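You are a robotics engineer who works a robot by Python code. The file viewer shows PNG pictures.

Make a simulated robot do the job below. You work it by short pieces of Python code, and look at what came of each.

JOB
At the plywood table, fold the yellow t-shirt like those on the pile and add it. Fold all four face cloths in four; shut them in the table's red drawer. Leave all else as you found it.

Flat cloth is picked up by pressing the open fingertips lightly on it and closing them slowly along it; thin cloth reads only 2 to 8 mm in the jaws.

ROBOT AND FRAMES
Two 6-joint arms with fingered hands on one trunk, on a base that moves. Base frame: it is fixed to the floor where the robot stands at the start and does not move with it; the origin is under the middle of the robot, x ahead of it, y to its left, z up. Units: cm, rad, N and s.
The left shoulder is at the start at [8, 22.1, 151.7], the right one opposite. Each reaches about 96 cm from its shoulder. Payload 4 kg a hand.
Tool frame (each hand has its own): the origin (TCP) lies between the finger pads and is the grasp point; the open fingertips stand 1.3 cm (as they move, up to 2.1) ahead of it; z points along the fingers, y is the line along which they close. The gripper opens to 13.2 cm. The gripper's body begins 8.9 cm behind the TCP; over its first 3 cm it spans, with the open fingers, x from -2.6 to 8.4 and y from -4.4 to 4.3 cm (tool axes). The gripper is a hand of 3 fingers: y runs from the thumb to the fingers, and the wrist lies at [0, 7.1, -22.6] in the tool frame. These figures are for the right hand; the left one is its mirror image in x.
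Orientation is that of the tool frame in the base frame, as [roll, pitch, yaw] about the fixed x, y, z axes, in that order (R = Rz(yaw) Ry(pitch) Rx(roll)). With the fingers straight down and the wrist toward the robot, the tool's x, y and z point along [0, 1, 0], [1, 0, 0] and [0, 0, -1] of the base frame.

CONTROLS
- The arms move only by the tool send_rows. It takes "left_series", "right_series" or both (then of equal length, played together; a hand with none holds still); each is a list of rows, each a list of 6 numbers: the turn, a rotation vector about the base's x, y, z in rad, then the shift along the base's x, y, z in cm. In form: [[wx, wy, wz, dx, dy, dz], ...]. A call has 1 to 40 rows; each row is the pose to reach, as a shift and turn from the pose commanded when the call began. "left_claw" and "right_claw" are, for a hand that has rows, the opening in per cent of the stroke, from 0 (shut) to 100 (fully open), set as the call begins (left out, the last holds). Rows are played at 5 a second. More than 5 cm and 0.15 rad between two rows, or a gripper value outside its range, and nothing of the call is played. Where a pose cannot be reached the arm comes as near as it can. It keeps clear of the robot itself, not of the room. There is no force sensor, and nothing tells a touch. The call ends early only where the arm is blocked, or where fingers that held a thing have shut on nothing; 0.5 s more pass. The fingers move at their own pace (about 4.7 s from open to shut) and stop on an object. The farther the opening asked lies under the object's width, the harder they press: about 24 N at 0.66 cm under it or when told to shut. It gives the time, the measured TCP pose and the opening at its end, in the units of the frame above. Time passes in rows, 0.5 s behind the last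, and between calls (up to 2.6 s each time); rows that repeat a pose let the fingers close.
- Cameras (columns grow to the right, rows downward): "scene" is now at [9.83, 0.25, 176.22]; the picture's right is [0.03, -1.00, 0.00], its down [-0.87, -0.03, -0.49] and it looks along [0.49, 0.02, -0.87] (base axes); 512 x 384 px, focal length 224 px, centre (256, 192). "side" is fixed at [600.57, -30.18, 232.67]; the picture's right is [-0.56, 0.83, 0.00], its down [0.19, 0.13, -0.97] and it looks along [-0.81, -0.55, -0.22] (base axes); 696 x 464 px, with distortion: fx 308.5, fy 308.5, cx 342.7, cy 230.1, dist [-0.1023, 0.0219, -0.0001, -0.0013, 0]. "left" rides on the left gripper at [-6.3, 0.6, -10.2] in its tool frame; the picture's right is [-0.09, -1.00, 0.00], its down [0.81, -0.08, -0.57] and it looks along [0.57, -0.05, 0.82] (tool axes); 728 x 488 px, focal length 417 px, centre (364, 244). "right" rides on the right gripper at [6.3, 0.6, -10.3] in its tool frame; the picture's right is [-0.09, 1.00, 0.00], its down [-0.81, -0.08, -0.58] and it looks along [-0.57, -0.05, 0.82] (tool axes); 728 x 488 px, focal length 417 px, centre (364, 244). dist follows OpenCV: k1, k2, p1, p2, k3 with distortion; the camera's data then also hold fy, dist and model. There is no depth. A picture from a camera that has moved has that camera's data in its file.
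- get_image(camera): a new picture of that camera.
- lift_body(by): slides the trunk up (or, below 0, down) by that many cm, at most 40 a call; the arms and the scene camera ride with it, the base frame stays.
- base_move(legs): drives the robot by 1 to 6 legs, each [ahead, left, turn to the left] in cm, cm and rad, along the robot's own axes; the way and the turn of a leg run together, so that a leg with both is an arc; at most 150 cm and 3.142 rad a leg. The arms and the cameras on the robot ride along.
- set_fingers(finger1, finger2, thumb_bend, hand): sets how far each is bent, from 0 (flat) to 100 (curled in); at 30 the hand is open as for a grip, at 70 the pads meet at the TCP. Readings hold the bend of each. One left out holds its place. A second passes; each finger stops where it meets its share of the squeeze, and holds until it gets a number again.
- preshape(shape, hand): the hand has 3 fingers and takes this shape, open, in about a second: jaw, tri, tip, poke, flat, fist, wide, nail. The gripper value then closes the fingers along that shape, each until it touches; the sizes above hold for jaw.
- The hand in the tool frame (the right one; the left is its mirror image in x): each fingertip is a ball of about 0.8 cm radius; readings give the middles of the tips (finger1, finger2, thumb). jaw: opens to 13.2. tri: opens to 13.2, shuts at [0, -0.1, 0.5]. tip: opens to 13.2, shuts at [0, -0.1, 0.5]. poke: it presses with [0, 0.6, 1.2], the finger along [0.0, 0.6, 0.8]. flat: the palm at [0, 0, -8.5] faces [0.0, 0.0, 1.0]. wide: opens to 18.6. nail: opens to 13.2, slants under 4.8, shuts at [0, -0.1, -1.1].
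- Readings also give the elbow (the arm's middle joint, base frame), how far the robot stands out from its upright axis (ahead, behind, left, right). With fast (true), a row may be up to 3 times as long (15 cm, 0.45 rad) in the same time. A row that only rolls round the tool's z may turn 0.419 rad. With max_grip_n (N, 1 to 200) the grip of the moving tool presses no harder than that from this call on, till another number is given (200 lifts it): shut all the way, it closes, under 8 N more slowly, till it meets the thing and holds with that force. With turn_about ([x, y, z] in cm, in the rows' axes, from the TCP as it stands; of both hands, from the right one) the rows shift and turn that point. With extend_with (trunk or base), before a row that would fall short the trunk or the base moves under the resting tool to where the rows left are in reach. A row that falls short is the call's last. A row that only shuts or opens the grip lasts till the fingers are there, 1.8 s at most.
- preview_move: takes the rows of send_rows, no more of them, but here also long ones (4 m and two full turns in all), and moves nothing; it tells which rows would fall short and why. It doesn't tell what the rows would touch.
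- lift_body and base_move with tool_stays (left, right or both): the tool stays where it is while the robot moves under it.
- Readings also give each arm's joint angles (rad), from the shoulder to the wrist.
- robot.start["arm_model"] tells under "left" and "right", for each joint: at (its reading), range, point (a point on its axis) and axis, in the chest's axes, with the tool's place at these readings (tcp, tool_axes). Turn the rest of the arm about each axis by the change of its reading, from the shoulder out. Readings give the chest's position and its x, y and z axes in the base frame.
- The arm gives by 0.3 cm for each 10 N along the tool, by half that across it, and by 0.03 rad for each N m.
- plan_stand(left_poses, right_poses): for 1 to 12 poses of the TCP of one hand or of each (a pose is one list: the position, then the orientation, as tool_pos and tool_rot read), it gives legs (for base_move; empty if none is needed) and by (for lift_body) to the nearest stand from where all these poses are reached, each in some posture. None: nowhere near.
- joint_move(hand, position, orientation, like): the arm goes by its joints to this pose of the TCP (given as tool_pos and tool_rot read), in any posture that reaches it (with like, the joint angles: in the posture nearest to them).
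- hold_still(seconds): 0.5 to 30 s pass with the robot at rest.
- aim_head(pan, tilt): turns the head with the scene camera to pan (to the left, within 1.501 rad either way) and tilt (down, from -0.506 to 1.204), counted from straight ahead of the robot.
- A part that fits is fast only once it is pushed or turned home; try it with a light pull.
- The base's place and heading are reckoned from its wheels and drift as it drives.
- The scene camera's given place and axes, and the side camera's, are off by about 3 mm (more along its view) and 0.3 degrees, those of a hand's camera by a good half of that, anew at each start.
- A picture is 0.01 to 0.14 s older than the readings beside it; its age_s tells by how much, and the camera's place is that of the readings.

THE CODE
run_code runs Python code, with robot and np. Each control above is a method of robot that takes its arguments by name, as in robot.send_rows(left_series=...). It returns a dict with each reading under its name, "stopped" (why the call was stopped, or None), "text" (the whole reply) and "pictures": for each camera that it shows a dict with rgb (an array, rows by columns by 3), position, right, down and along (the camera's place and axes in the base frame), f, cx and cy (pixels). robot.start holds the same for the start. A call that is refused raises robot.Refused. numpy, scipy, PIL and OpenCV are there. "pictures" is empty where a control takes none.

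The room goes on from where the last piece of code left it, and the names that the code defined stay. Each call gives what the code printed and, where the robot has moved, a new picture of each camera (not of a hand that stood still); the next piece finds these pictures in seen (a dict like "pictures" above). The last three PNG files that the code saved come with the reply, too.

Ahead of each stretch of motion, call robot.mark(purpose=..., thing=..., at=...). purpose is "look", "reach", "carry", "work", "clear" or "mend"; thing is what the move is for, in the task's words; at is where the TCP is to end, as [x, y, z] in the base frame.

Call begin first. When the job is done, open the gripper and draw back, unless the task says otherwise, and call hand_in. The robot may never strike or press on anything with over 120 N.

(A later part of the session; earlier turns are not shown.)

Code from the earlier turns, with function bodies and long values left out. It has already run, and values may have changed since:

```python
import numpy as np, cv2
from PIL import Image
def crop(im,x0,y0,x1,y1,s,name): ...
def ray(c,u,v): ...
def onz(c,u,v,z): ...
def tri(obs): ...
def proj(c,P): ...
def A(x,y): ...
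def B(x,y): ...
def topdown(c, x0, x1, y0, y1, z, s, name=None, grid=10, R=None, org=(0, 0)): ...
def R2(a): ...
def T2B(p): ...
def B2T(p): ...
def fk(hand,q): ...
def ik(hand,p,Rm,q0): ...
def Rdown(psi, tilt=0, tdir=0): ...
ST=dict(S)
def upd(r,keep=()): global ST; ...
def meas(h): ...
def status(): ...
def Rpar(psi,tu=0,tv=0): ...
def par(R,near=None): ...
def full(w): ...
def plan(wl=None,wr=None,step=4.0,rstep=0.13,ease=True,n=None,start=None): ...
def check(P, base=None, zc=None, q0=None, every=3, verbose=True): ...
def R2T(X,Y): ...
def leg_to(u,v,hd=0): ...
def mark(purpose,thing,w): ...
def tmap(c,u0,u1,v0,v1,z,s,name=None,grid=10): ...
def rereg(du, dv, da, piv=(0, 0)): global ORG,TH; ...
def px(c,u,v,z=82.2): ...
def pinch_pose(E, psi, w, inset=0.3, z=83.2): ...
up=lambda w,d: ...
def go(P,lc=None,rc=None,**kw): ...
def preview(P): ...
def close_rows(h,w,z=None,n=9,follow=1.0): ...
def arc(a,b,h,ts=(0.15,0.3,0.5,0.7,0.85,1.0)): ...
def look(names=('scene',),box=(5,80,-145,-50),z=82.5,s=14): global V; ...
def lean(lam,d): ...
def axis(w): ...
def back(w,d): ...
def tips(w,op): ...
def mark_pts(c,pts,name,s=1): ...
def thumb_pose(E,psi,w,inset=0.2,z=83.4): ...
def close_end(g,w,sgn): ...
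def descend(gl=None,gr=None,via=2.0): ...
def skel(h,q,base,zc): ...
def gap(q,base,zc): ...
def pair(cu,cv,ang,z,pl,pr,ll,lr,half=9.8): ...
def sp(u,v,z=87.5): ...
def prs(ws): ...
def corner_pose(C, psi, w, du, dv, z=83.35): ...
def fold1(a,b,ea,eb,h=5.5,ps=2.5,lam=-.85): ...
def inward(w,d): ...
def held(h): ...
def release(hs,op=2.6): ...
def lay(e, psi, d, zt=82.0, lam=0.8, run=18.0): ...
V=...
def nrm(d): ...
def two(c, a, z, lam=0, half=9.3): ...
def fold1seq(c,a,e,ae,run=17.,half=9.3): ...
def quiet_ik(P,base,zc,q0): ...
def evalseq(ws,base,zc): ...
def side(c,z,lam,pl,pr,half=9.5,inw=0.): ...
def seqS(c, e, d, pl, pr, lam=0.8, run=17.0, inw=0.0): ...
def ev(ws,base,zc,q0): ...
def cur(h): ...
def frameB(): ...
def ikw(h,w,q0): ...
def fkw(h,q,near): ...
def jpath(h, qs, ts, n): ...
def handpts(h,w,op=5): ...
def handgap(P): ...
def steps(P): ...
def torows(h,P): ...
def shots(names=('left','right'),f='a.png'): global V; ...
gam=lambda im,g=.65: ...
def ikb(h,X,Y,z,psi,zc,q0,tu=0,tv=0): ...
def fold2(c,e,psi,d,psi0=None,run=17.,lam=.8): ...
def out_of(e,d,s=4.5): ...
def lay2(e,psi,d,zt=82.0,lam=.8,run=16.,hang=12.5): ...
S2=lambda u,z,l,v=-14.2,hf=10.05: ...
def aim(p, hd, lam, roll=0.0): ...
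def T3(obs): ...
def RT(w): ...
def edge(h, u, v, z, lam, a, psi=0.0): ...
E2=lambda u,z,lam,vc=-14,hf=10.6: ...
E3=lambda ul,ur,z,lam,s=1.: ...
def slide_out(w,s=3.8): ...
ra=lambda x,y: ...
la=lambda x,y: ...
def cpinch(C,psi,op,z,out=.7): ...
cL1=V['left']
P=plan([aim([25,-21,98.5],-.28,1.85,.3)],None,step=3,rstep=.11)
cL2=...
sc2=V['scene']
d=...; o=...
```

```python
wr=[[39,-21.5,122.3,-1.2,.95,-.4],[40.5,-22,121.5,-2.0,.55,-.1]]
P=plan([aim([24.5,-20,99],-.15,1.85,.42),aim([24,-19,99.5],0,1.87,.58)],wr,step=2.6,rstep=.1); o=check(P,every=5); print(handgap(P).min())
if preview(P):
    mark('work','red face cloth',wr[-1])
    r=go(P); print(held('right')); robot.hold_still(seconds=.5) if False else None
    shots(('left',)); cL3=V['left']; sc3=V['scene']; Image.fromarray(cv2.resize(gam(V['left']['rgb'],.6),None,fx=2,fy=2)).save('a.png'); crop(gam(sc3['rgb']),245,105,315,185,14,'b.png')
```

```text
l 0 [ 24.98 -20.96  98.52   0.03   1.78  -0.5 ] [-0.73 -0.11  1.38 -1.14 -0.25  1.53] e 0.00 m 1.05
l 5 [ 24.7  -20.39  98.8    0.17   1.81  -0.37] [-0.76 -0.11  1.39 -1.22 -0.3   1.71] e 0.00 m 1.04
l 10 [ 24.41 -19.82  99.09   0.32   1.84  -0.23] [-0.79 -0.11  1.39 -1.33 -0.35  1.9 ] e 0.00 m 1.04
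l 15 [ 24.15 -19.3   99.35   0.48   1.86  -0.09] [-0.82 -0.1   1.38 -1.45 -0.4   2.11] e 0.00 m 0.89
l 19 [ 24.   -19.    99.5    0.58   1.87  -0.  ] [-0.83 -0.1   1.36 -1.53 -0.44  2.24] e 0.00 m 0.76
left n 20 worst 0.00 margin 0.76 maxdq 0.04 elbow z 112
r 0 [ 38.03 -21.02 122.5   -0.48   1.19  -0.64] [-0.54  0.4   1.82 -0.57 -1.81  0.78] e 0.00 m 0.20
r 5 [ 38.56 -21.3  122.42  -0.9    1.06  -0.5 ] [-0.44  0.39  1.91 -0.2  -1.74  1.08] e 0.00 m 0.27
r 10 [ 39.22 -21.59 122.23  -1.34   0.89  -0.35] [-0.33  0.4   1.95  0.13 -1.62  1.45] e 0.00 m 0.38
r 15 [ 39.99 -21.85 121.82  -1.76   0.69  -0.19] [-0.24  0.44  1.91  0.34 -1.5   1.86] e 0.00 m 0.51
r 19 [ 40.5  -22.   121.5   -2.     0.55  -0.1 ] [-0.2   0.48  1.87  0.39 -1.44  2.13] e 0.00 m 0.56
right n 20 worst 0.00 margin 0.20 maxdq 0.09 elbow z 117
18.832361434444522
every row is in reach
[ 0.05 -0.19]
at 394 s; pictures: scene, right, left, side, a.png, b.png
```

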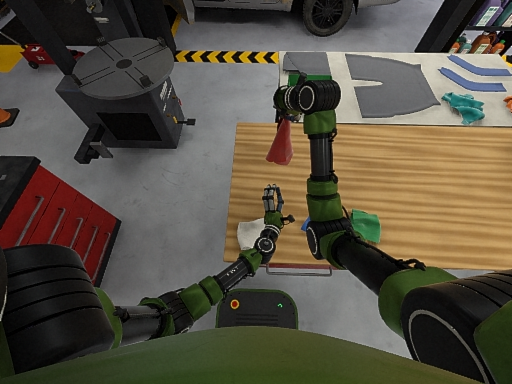

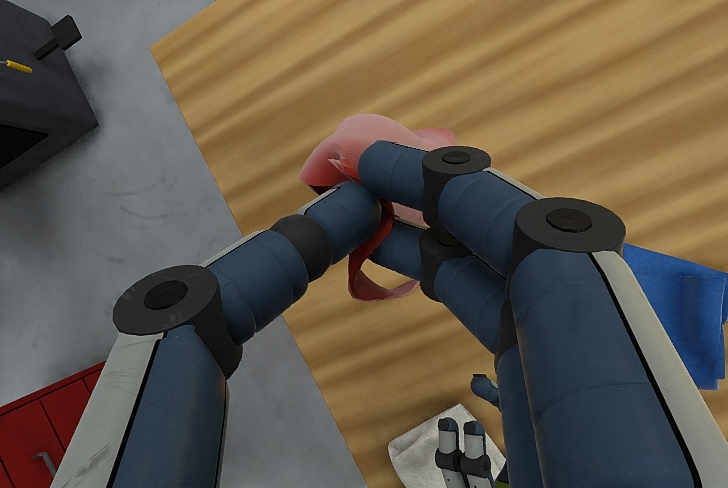

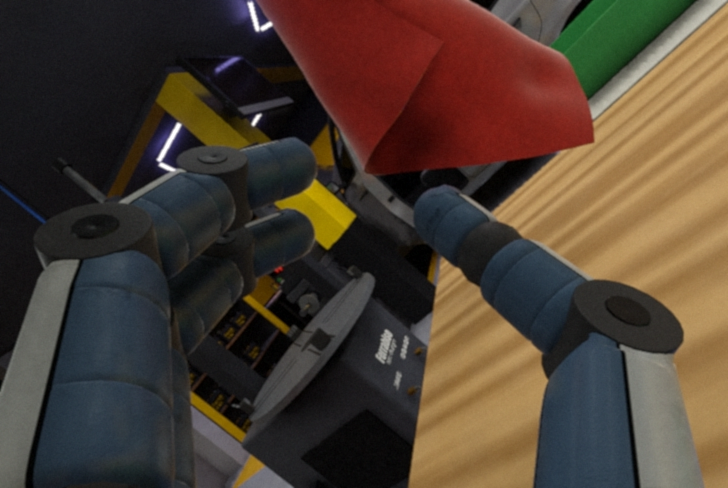

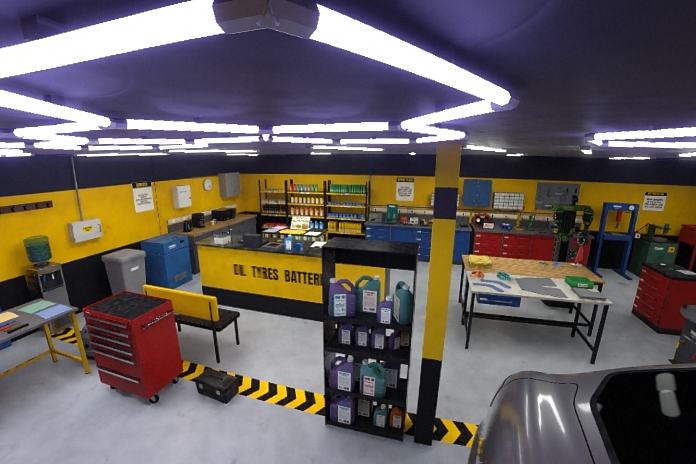

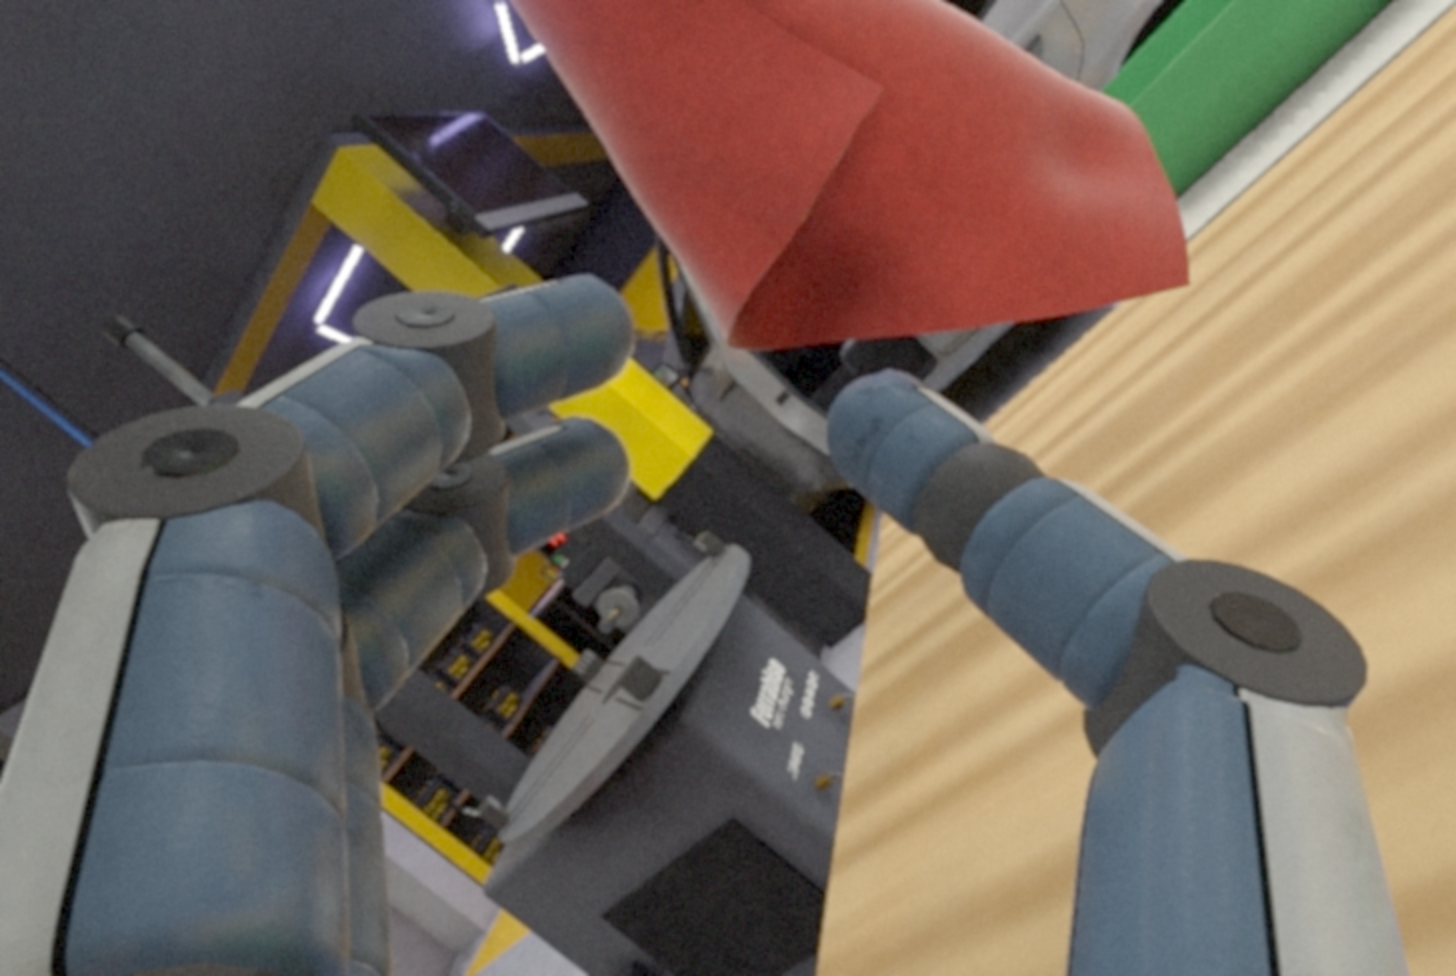

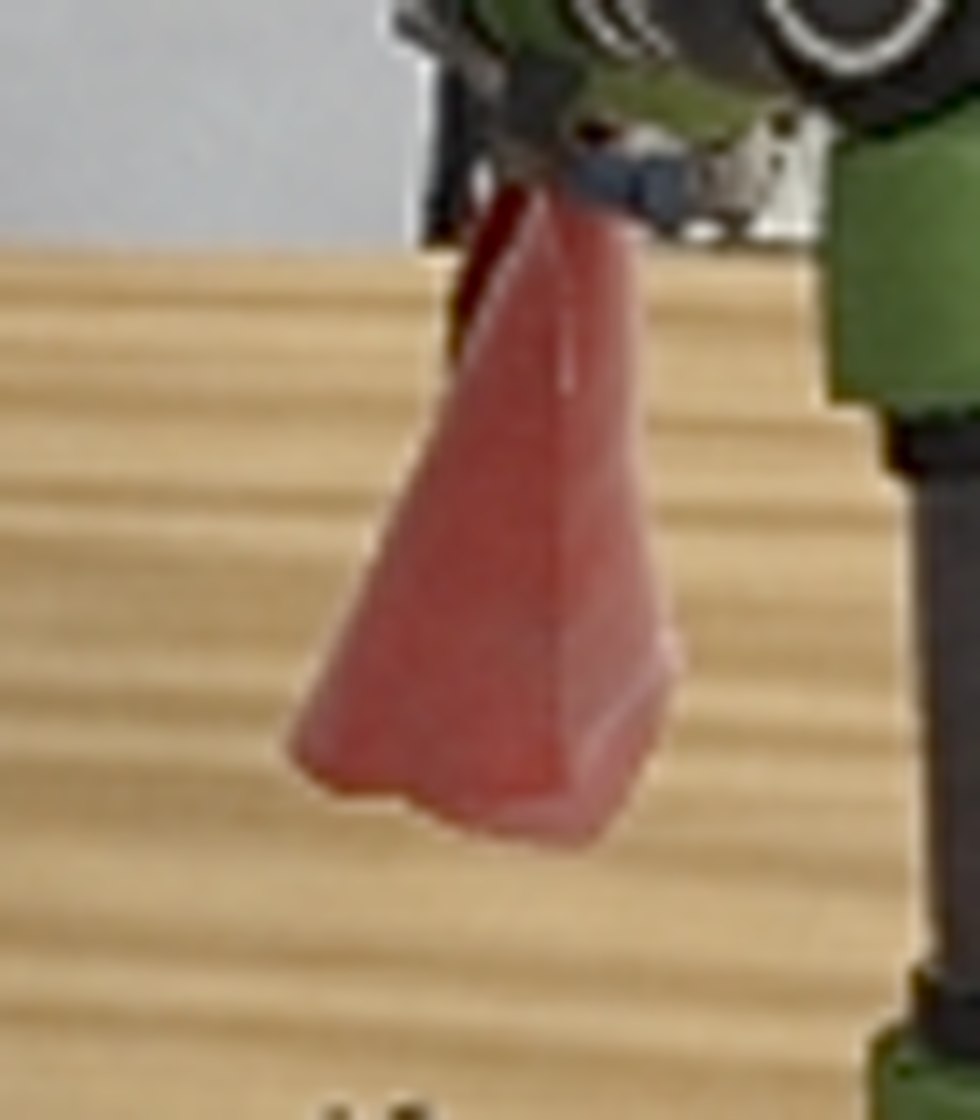

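```python
sa=lambda x,y:(245+x/14-.46,105+y/14-.46)
B_,e_=T3([(cL3,441,44),(sc3,*sa(570,792))]); print('B',B_,e_,np.linalg.norm(B_-cur('right')[:3]))
Le,e_=T3([(cL3,365,170),(sc3,*sa(290,750))]); print('left end',Le,e_)
print('C',T3([(cL3,594,143),(sc3,*sa(590,848))]),'right',T3([(cL3,565,55),(sc3,*sa(680,660))]))
for pl,ps in (((405,110),(410,797)),((380,5),(560,640))): print(T3([(cL3,*pl),(sc3,*sa(*ps))]))
```

```text
B [ 36.38 -23.47 101.86] [0.04, 0.04] 20.121254931042447
left end [ 38.5  -15.33 100.66] [0.08, 0.08]
C (array([ 42.37, -25.46,  90.96]), [0.03, 0.03]) right (array([ 46.42, -28.03,  95.66]), [0.09, 0.09])
(array([ 36.83, -19.4 , 101.02]), [0.52, 0.52])
(array([ 38.59, -22.75, 105.88]), [0.0, 0.0])
at 394 s; pictures: none, as the robot has not moved
```

```python
bis=np.array([.415,.775,.478])
g=aim(B_+1.9*bis,.42,1.98,.68); R=RT(g); g[:3]-=.3*R[:,1]; pre=g.copy(); pre[:3]-=4.6*R[:,2]
P=plan([pre],None,step=3,rstep=.12); o=check(plan([pre,g],None),every=4)
Pq={'left':P['left'],'right':np.array([cur('right')]*len(P['left']))}; print(handgap(Pq).min(),gap({'left':o['left'],'right':np.array(ST['right_joint angles'])},(-28.72,-13.74,0),150)[0])
if preview(plan([pre,g],None)):
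    mark('reach','red face cloth',g)
    r=go(P); shots(('left',)); c2=V['left']; mark_pts(c2,[B_,g[:3]],'a.png',2); status()
```

```text
l 0 [ 24.01 -19.35  99.5    0.6    1.87   0.04] [-0.85 -0.08  1.35 -1.51 -0.47  2.25] e 0.00 m 0.76
l 4 [ 25.34 -22.43  99.61   0.86   1.84   0.44] [-0.96  0.12  1.1  -1.56 -0.76  2.42] e 0.00 m 0.58
l 8 [ 34.07 -23.73 100.91   1.1    1.81   0.81] [-0.86  0.65  0.21 -1.96 -0.94  2.98] e 0.18 m 0.03
l 10 [ 37.33 -22.13 102.55   1.1    1.81   0.81] [-0.79  0.59  0.38 -1.93 -0.85  2.87] e 0.00 m 0.13
left n 11 worst 0.18 margin 0.03 maxdq 0.40 elbow z 112
18.996359741720067 17.182615377304487
every row is in reach
t 400.1 base(T) [-28.72 -13.74] -0.0 chest z 150.08
left T [ 33.52 -23.99 100.76] psi 1.10 tilt [1.81 0.8 ] w 2.92 dz cmd 0.04 q [-0.88  0.63  0.23 -1.94 -0.95  2.97]
right T [ 40.54 -22.04 121.6 ] psi -2.00 tilt [ 0.55 -0.1 ] w 0.0 dz cmd 0.10 q [-0.2   0.47  1.89  0.39 -1.45  2.14]
at 400 s; pictures: scene, left, side, a.png
```

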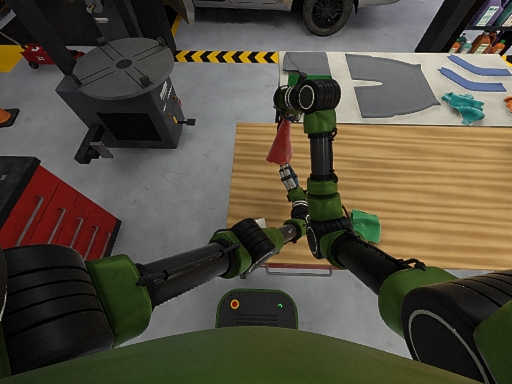

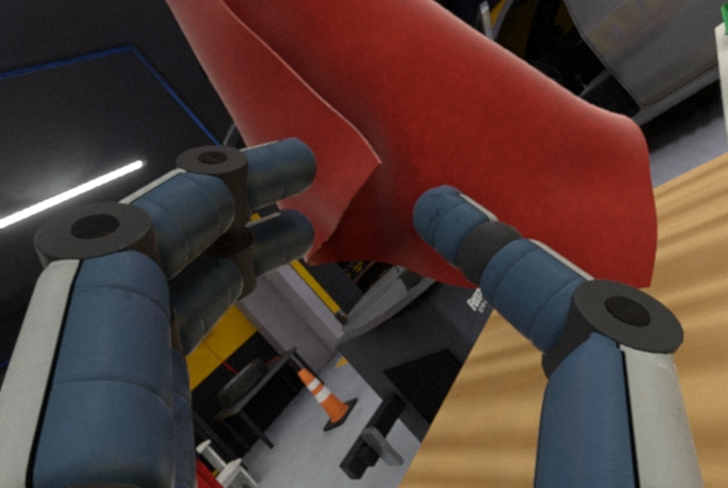

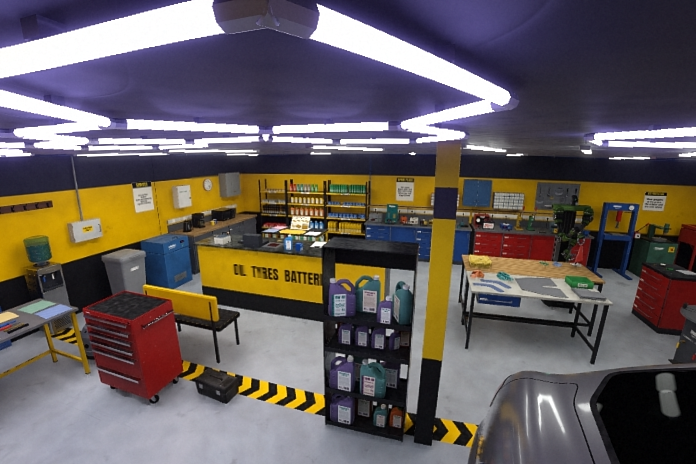

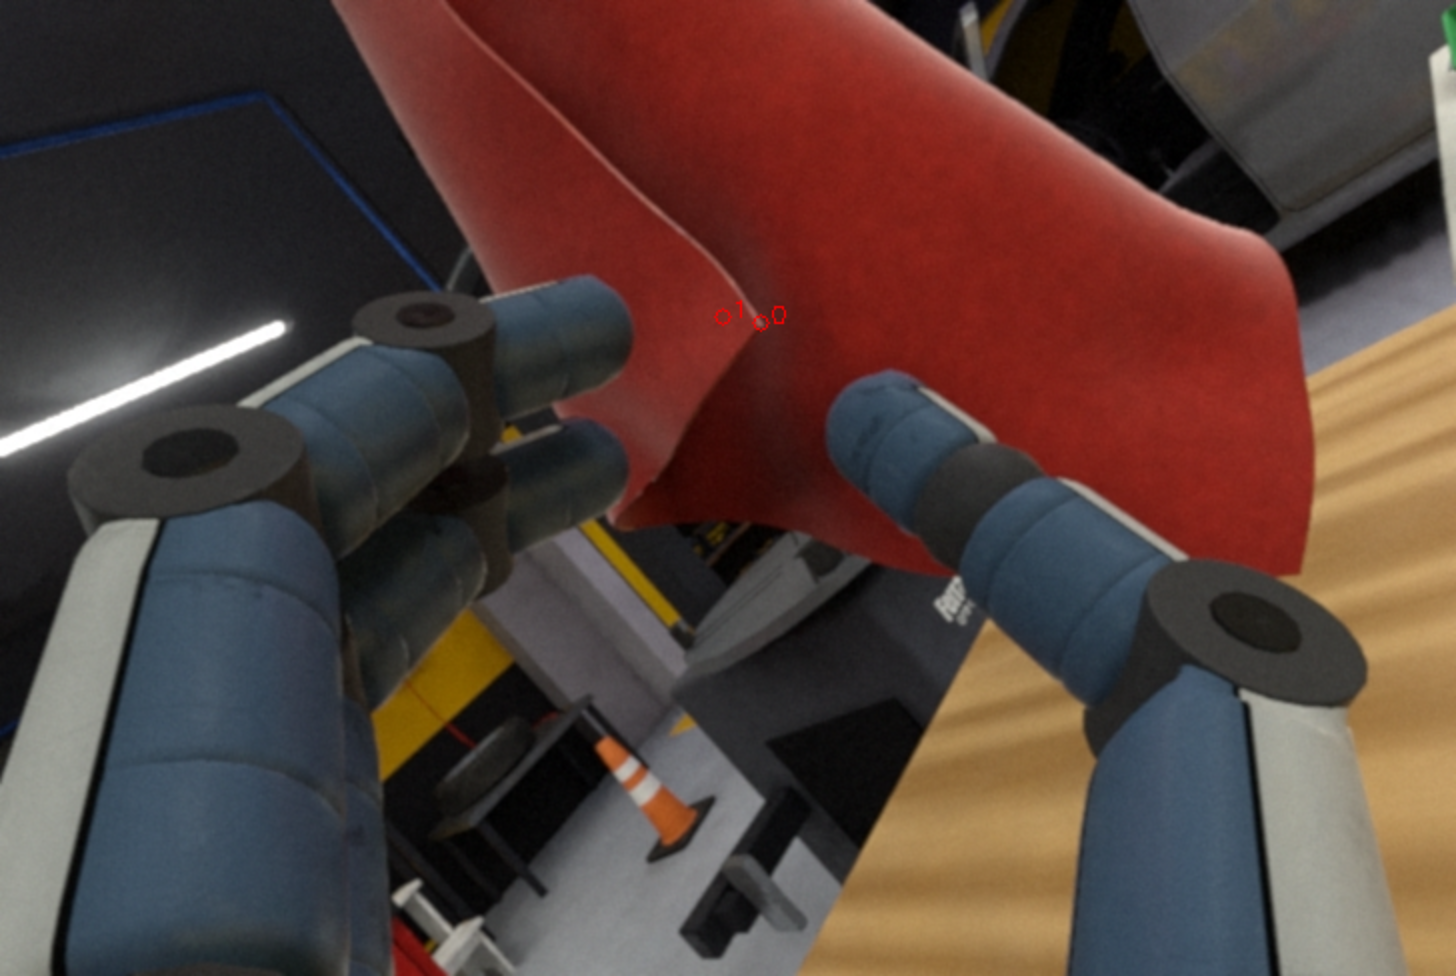

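```python
g[:3]+=.15*R[:,2]
P={'left':np.array([pre+(g-pre)*t for t in (.35,.72,1)])}
if preview(P):
    r=go(P); r=go({'left':np.array([g])},lc=0); print(held('left'),ST['left_fingertips'])
```

```text
every row is in reach
[-0.01 -0.13] [[-1.21, 0.57, 0.6], [1.16, 0.37, 0.63], [-0.03, -0.49, 0.55]]
at 403 s; pictures: scene, left, side
```

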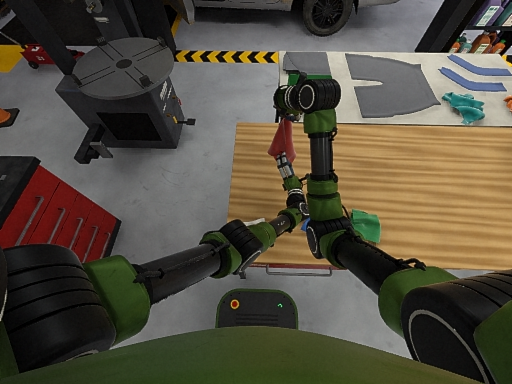

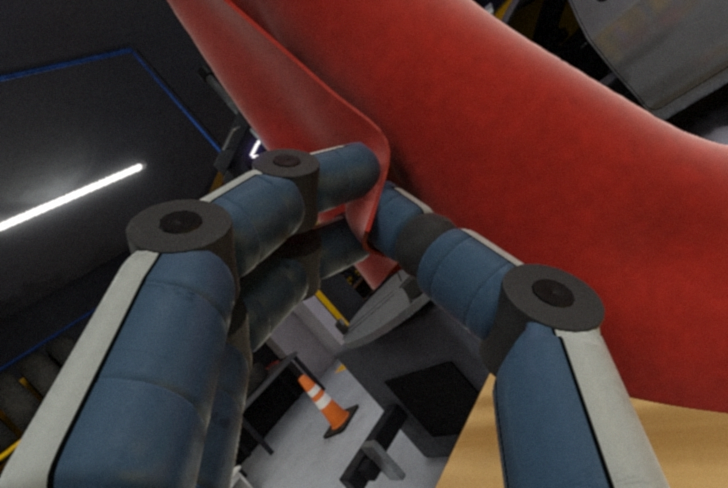

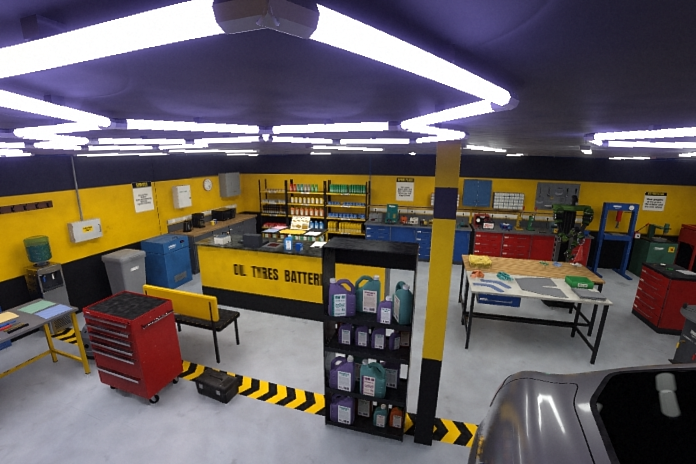

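```python
print(np.linalg.norm(cur('left')[:3]-cur('right')[:3]))
wl=[aim([35,-14.5,104.5],.15,1.75,.45),aim([33,-9,108.5],-.15,1.5,.15),edge('left',31,-6.3,113,1.2,.55)]
wr=[[39,-25,119.5,-2.15,.5,0],[35,-25.7,116.5,-2.4,.45,.15],[31,-25.8,113,-2.6,.4,.3]]
P=plan(wl,wr,step=3,rstep=.11); o=check(P,every=5); print(handgap(P).round(0),[round(float(np.linalg.norm(x[:3]-y[:3])),1) for x,y in zip(P['left'],P['right'])])
if preview(P):
    mark('work','red face cloth',wl[-1])
    r=go(P); print(held('right')); shots(('left','right')); crop(gam(V['scene']['rgb']),215,110,325,220,10,'c.png')
```

```text
19.130046848359385
l 0 [ 37.32 -21.65 102.67   1.08   1.81   0.78] [-0.78  0.51  0.54 -1.86 -0.8   2.75] e 0.00 m 0.25
l 5 [ 35.59 -16.25 103.86   0.74   1.76   0.4 ] [-0.68  0.13  1.29 -1.1  -0.58  1.79] e 0.00 m 1.19
l 10 [ 34.11 -11.8  106.     0.33   1.65   0.05] [-0.53 -0.04  1.68 -0.42 -0.72  0.87] e 0.00 m 0.89
l 15 [ 32.76  -8.58 109.    -0.05   1.44  -0.28] [-0.35 -0.09  1.94 -0.03 -1.07  0.23] e 0.00 m 0.62
l 20 [ 31.29  -6.55 112.31  -0.34   1.12  -0.62] [-0.12 -0.    2.07  0.32 -1.54 -0.21] e 0.00 m 0.46
l 22 [ 31.    -6.3  113.    -0.38   1.05  -0.69] [-0.08  0.03  2.07  0.38 -1.64 -0.27] e 0.00 m 0.37
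left n 23 worst 0.00 margin 0.25 maxdq 0.21 elbow z 112
r 0 [ 40.47 -22.2  121.42  -2.01   0.55  -0.1 ] [-0.2   0.47  1.87  0.4  -1.44  2.14] e 0.00 m 0.57
r 5 [ 39.55 -24.53 120.1   -2.1    0.51  -0.03] [-0.13  0.42  1.9   0.47 -1.4   2.21] e 0.00 m 0.61
r 10 [ 37.53 -25.42 118.31  -2.25   0.48   0.06] [-0.08  0.34  1.96  0.51 -1.32  2.35] e 0.00 m 0.61
r 15 [ 34.53 -25.72 116.11  -2.43   0.44   0.17] [-0.05  0.23  2.03  0.54 -1.22  2.52] e 0.00 m 0.48
r 20 [ 31.59 -25.8  113.54  -2.57   0.41   0.28] [-0.02  0.12  2.07  0.57 -1.13  2.66] e 0.00 m 0.34
r 22 [ 31.  -25.8 113.   -2.6   0.4   0.3] [-0.01  0.1   2.08  0.58 -1.12  2.69] e 0.00 m 0.32
right n 23 worst 0.00 margin 0.32 maxdq 0.04 elbow z 113
[16. 17. 17. 17. 16. 16. 16. 16. 16. 16. 16. 16. 16. 16. 16. 16. 16. 17. 17. 17. 17. 18. 18.] [19.0, 18.9, 18.7, 18.6, 18.6, 18.6, 18.7, 18.7, 18.7, 18.7, 18.7, 18.7, 18.6, 18.6, 18.6, 18.6, 18.7, 18.8, 18.9, 19.1, 19.3, 19.4, 19.5]
every row is in reach
[ 0.05 -0.19]
at 410 s; pictures: scene, right, left, side, a.png, c.png
```

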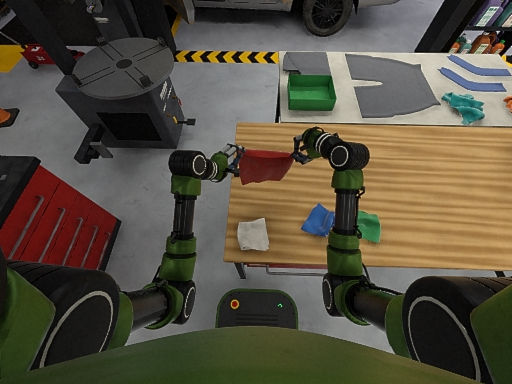

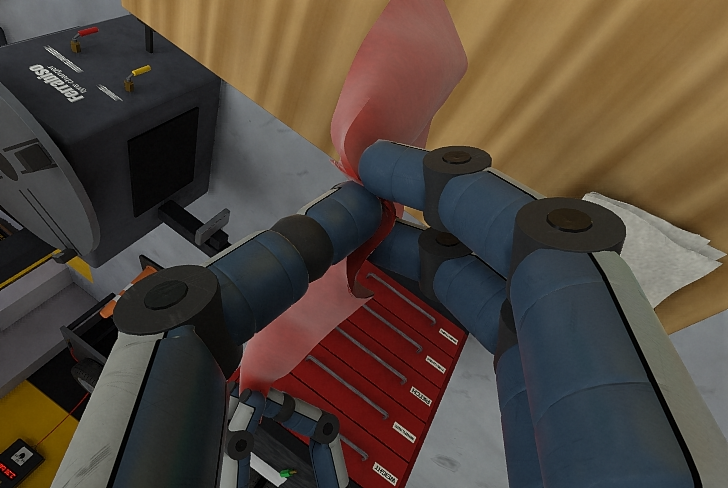

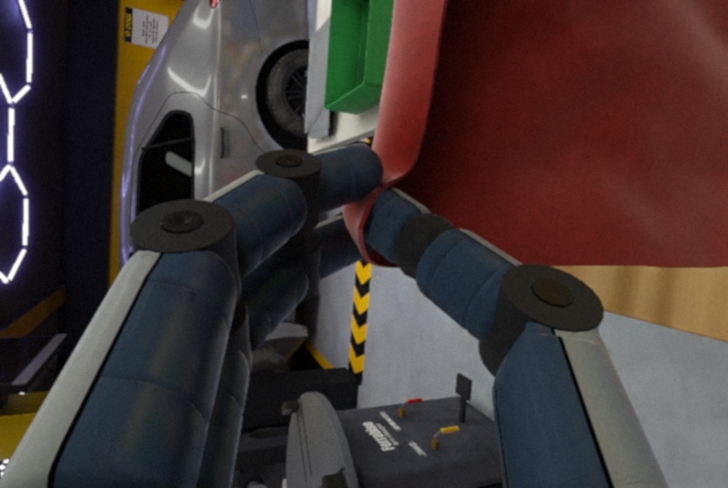

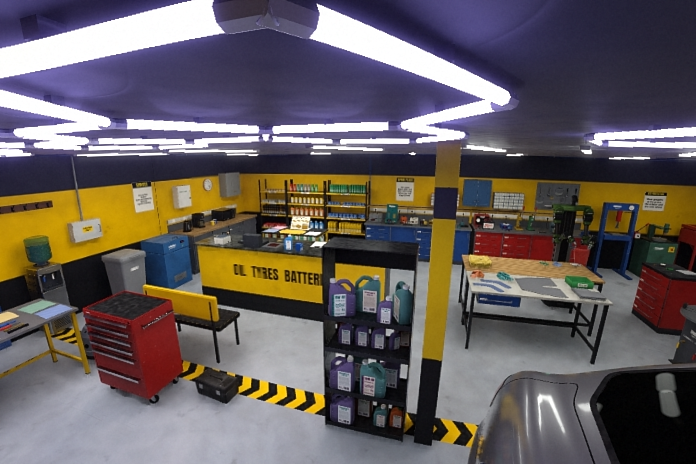

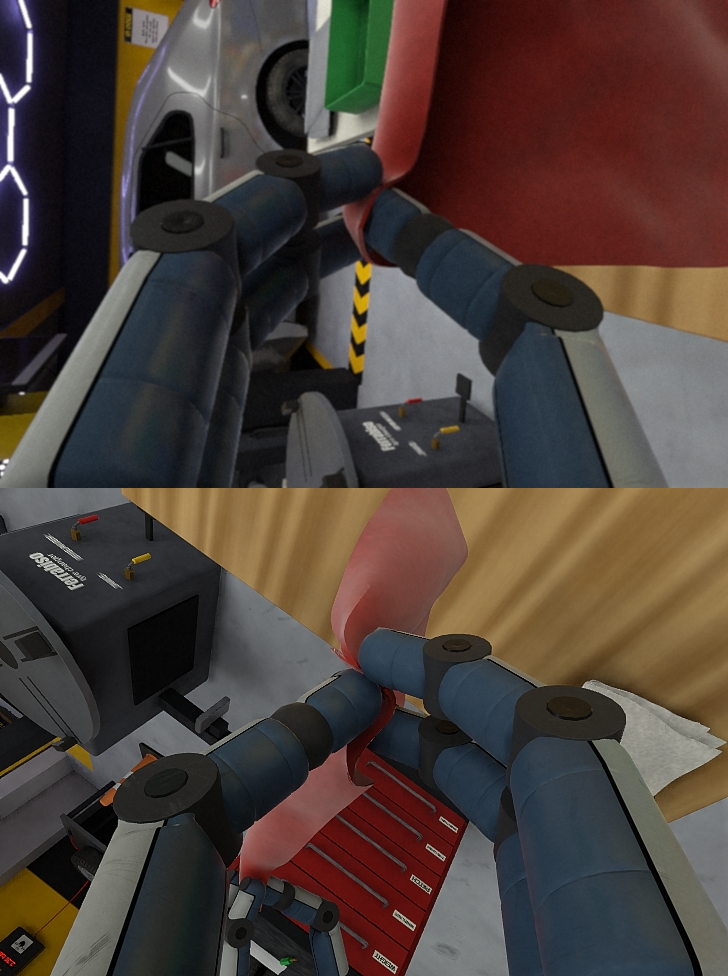

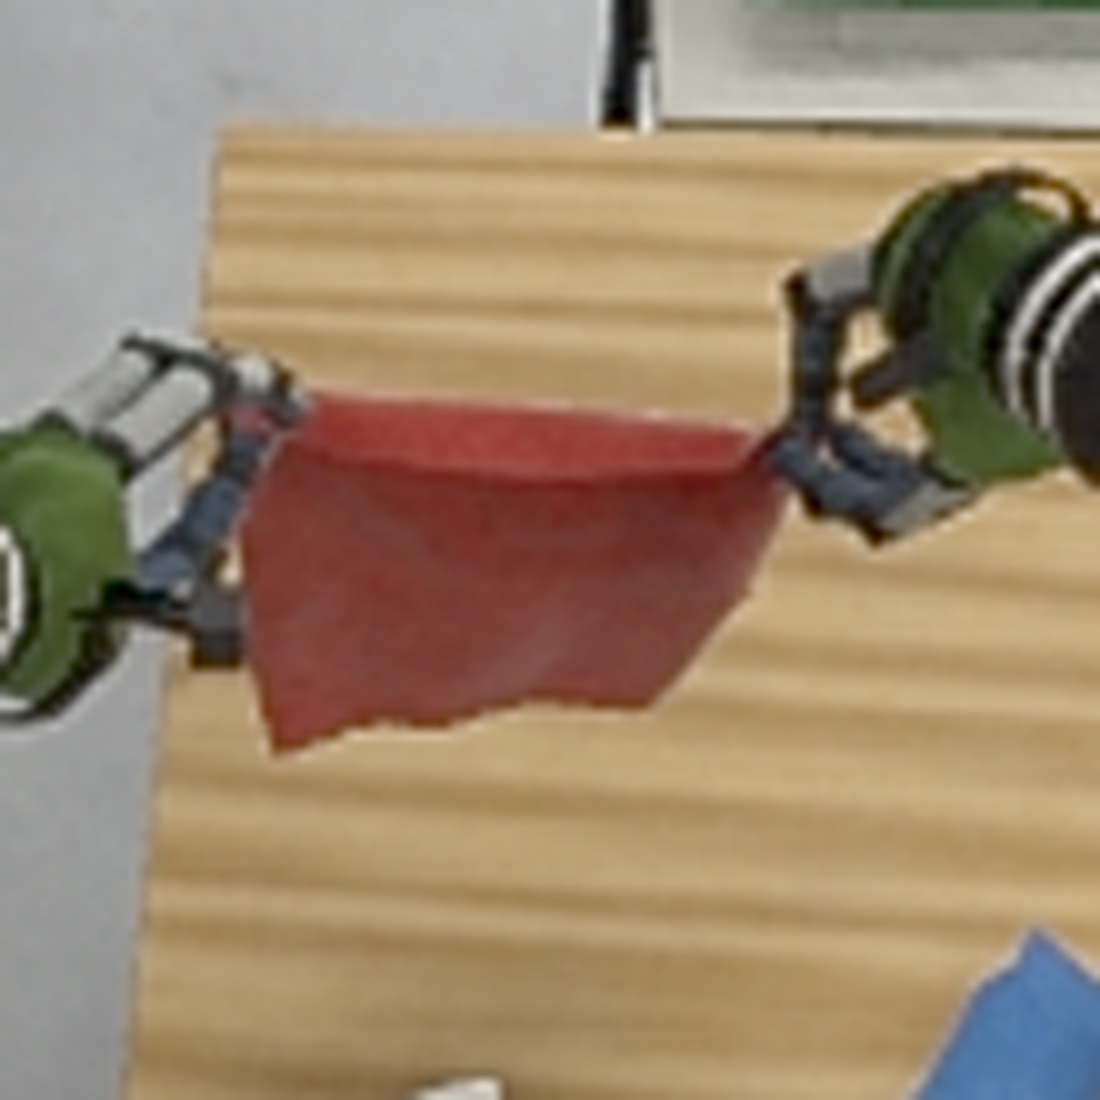

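```python
wL=aim([38,-7,122.5],.5,1.36,-.05); wR=aim([24,-9,99.5],0.05,1.87,-.58)
qe=ikw('right',wR,[-.83,-.1,0,1.36,-1.53,-.44,2.24])[0]; q0=np.array(ST['right_joint angles']); print(qe)
qm=(q0+qe)/2; qm[5]=-.8; qm[0]=-.15; qm[1]-=.2; qm[3]+=.15; qm[4]=0.0; qm[6]=1.75
n=22
P={'left':plan([aim([34,-6.3,119],-.15,1.3,.1),wL],None,n=n)['left'],'right':jpath('right',[qm,qe],[.5,1],n)}
o=check(P,every=4); steps(P); print(handgap(P).min(),gap(o,(-28.72,-13.74,0),150)[0],min(handpts('right',w)[:,2].min() for w in P['right']))
ok=preview(P)
```

```text
[-0.79 -0.12  0.    1.39 -1.55 -0.35  2.23]
l 0 [ 31.13  -6.3  113.3   -0.37   1.06  -0.67] [-0.09  0.03  2.07  0.37 -1.64 -0.25] e 0.00 m 0.37
l 4 [ 32.51  -6.3  116.43  -0.22   1.21  -0.45] [-0.19  0.05  2.14  0.18 -1.61 -0.03] e 0.00 m 0.40
l 8 [ 34.03  -6.3  119.04  -0.05   1.29  -0.19] [-0.3   0.11  2.14 -0.03 -1.65  0.2 ] e 0.00 m 0.36
l 12 [ 35.47  -6.41 120.75   0.13   1.28   0.09] [-0.41  0.21  2.08 -0.23 -1.74  0.41] e 0.00 m 0.27
l 16 [ 36.8   -6.67 122.02   0.29   1.26   0.37] [-0.49  0.31  1.97 -0.42 -1.79  0.59] e 0.00 m 0.22
l 20 [ 37.91  -6.97 122.5    0.44   1.2    0.63] [-0.55  0.4   1.81 -0.59 -1.82  0.75] e 0.00 m 0.19
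l 21 [ 38.    -7.   122.5    0.45   1.19   0.65] [-0.56  0.4   1.8  -0.6  -1.82  0.76] e 0.00 m 0.19
left n 22 worst 0.00 margin 0.19 maxdq 0.06 elbow z 113
r 0 [ 30.79 -26.31 112.14  -2.57   0.41   0.27] [-0.01  0.08  2.08  0.58 -1.11  2.63] e 0.00 m 0.37
r 4 [ 28.24 -31.94 103.57  -2.31   0.51  -0.13] [-0.04 -0.09  2.04  0.44 -1.01  2.12] e 0.00 m 0.53
r 8 [ 25.9  -36.67  97.99  -2.03   0.63  -0.5 ] [-0.11 -0.2   1.95  0.17 -0.87  1.79] e 0.00 m 0.62
r 12 [ 26.59 -37.65  97.24  -1.81   0.82  -0.76] [-0.22 -0.22  1.83 -0.2  -0.72  1.76] e 0.00 m 0.74
r 16 [ 27.93 -29.56  98.53  -1.34   1.32  -0.78] [-0.46 -0.2   1.64 -0.79 -0.55  1.89] e 0.00 m 0.93
r 20 [ 24.77 -11.04  99.56  -0.61   1.85  -0.02] [-0.76 -0.13  1.41 -1.48 -0.37  2.19] e 0.00 m 0.81
r 21 [24.   -9.   99.5  -0.53  1.87  0.09] [-0.79 -0.12  1.39 -1.55 -0.35  2.23] e 0.00 m 0.77
right n 22 worst 0.00 margin 0.37 maxdq 0.19 elbow z 112
left max step 0.95 cm 0.054 rad
right max step 5.70 cm 0.176 rad
18.264782610641767 23.08623322671868 94.32446237820481
every row is in reach
at 411 s; pictures: scene, side
```

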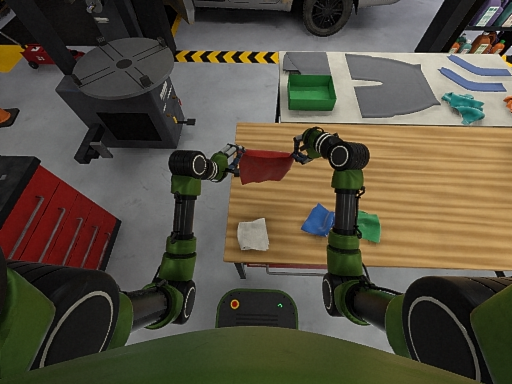

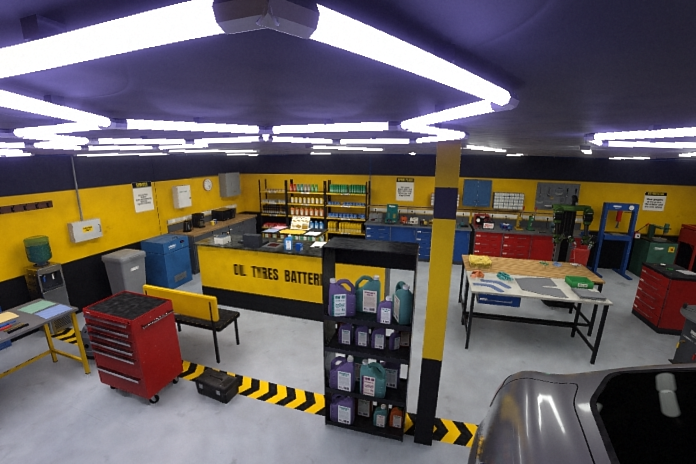

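```python
wr=[[27,-25.5,106,-2.1,.65,-.05],[23.5,-19,101,-1.35,1.25,-.25],wR]
wl=[aim([33,-6.3,118.5],-.25,1.28,.13),aim([35.5,-6.5,121.5],.1,1.32,.04),wL]
P=plan(wl,wr,step=3.2,rstep=.135); o=check(P,every=4); print(handgap(P).min())
if preview(P):
    mark('reach','red face cloth',wR)
    release(['right'],2.9); r=go(P)
    shots(('right',)); cR3=V['right']; sc3=V['scene']; Image.fromarray(cv2.resize(gam(cR3['rgb'],.6),None,fx=2,fy=2)).save('a.png'); crop(gam(sc3['rgb']),200,105,270,185,14,'b.png')
```

```text
l 0 [ 31.13  -6.3  113.44  -0.36   1.07  -0.67] [-0.09  0.03  2.08  0.36 -1.64 -0.24] e 0.00 m 0.36
l 4 [ 32.58  -6.3  117.66  -0.17   1.21  -0.39] [-0.21  0.07  2.16  0.15 -1.66  0.04] e 0.00 m 0.35
l 8 [ 34.03  -6.34 120.05  -0.01   1.28  -0.13] [-0.33  0.14  2.15 -0.07 -1.7   0.25] e 0.00 m 0.31
l 12 [ 35.3   -6.48 121.37   0.12   1.31   0.09] [-0.42  0.2   2.1  -0.25 -1.72  0.4 ] e 0.00 m 0.29
l 16 [ 36.59  -6.67 122.1    0.27   1.29   0.35] [-0.49  0.28  1.99 -0.43 -1.76  0.57] e 0.00 m 0.25
l 20 [ 37.74  -6.93 122.48   0.41   1.22   0.59] [-0.55  0.38  1.84 -0.57 -1.81  0.72] e 0.00 m 0.20
l 22 [ 38.    -7.   122.5    0.45   1.19   0.65] [-0.56  0.4   1.8  -0.6  -1.82  0.76] e 0.00 m 0.19
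left n 23 worst 0.00 margin 0.19 maxdq 0.08 elbow z 113
r 0 [ 30.71 -25.8  112.47  -2.57   0.41   0.27] [-0.02  0.08  2.09  0.58 -1.11  2.64] e 0.00 m 0.36
r 4 [ 27.73 -25.61 107.19  -2.21   0.58   0.  ] [-0.14 -0.09  2.11  0.51 -1.    2.12] e 0.00 m 0.46
r 8 [ 25.15 -23.87 103.49  -1.81   0.87  -0.16] [-0.3  -0.25  2.07  0.41 -0.8   1.64] e 0.00 m 0.49
r 12 [ 23.54 -19.66 101.21  -1.41   1.2   -0.25] [-0.54 -0.3   1.93  0.01 -0.55  1.52] e 0.00 m 0.64
r 16 [ 23.54 -15.17 100.09  -1.     1.52  -0.18] [-0.7  -0.25  1.72 -0.53 -0.42  1.63] e 0.00 m 0.84
r 20 [ 23.85 -10.25  99.53  -0.62   1.8    0.03] [-0.78 -0.16  1.47 -1.3  -0.34  2.06] e 0.00 m 0.94
r 22 [24.   -9.   99.5  -0.53  1.87  0.09] [-0.79 -0.12  1.39 -1.55 -0.35  2.23] e 0.00 m 0.77
right n 23 worst 0.00 margin 0.36 maxdq 0.23 elbow z 112
14.806879227552313
every row is in reach
open [3.0]
at 417 s; pictures: scene, right, left, side, a.png, b.png
```

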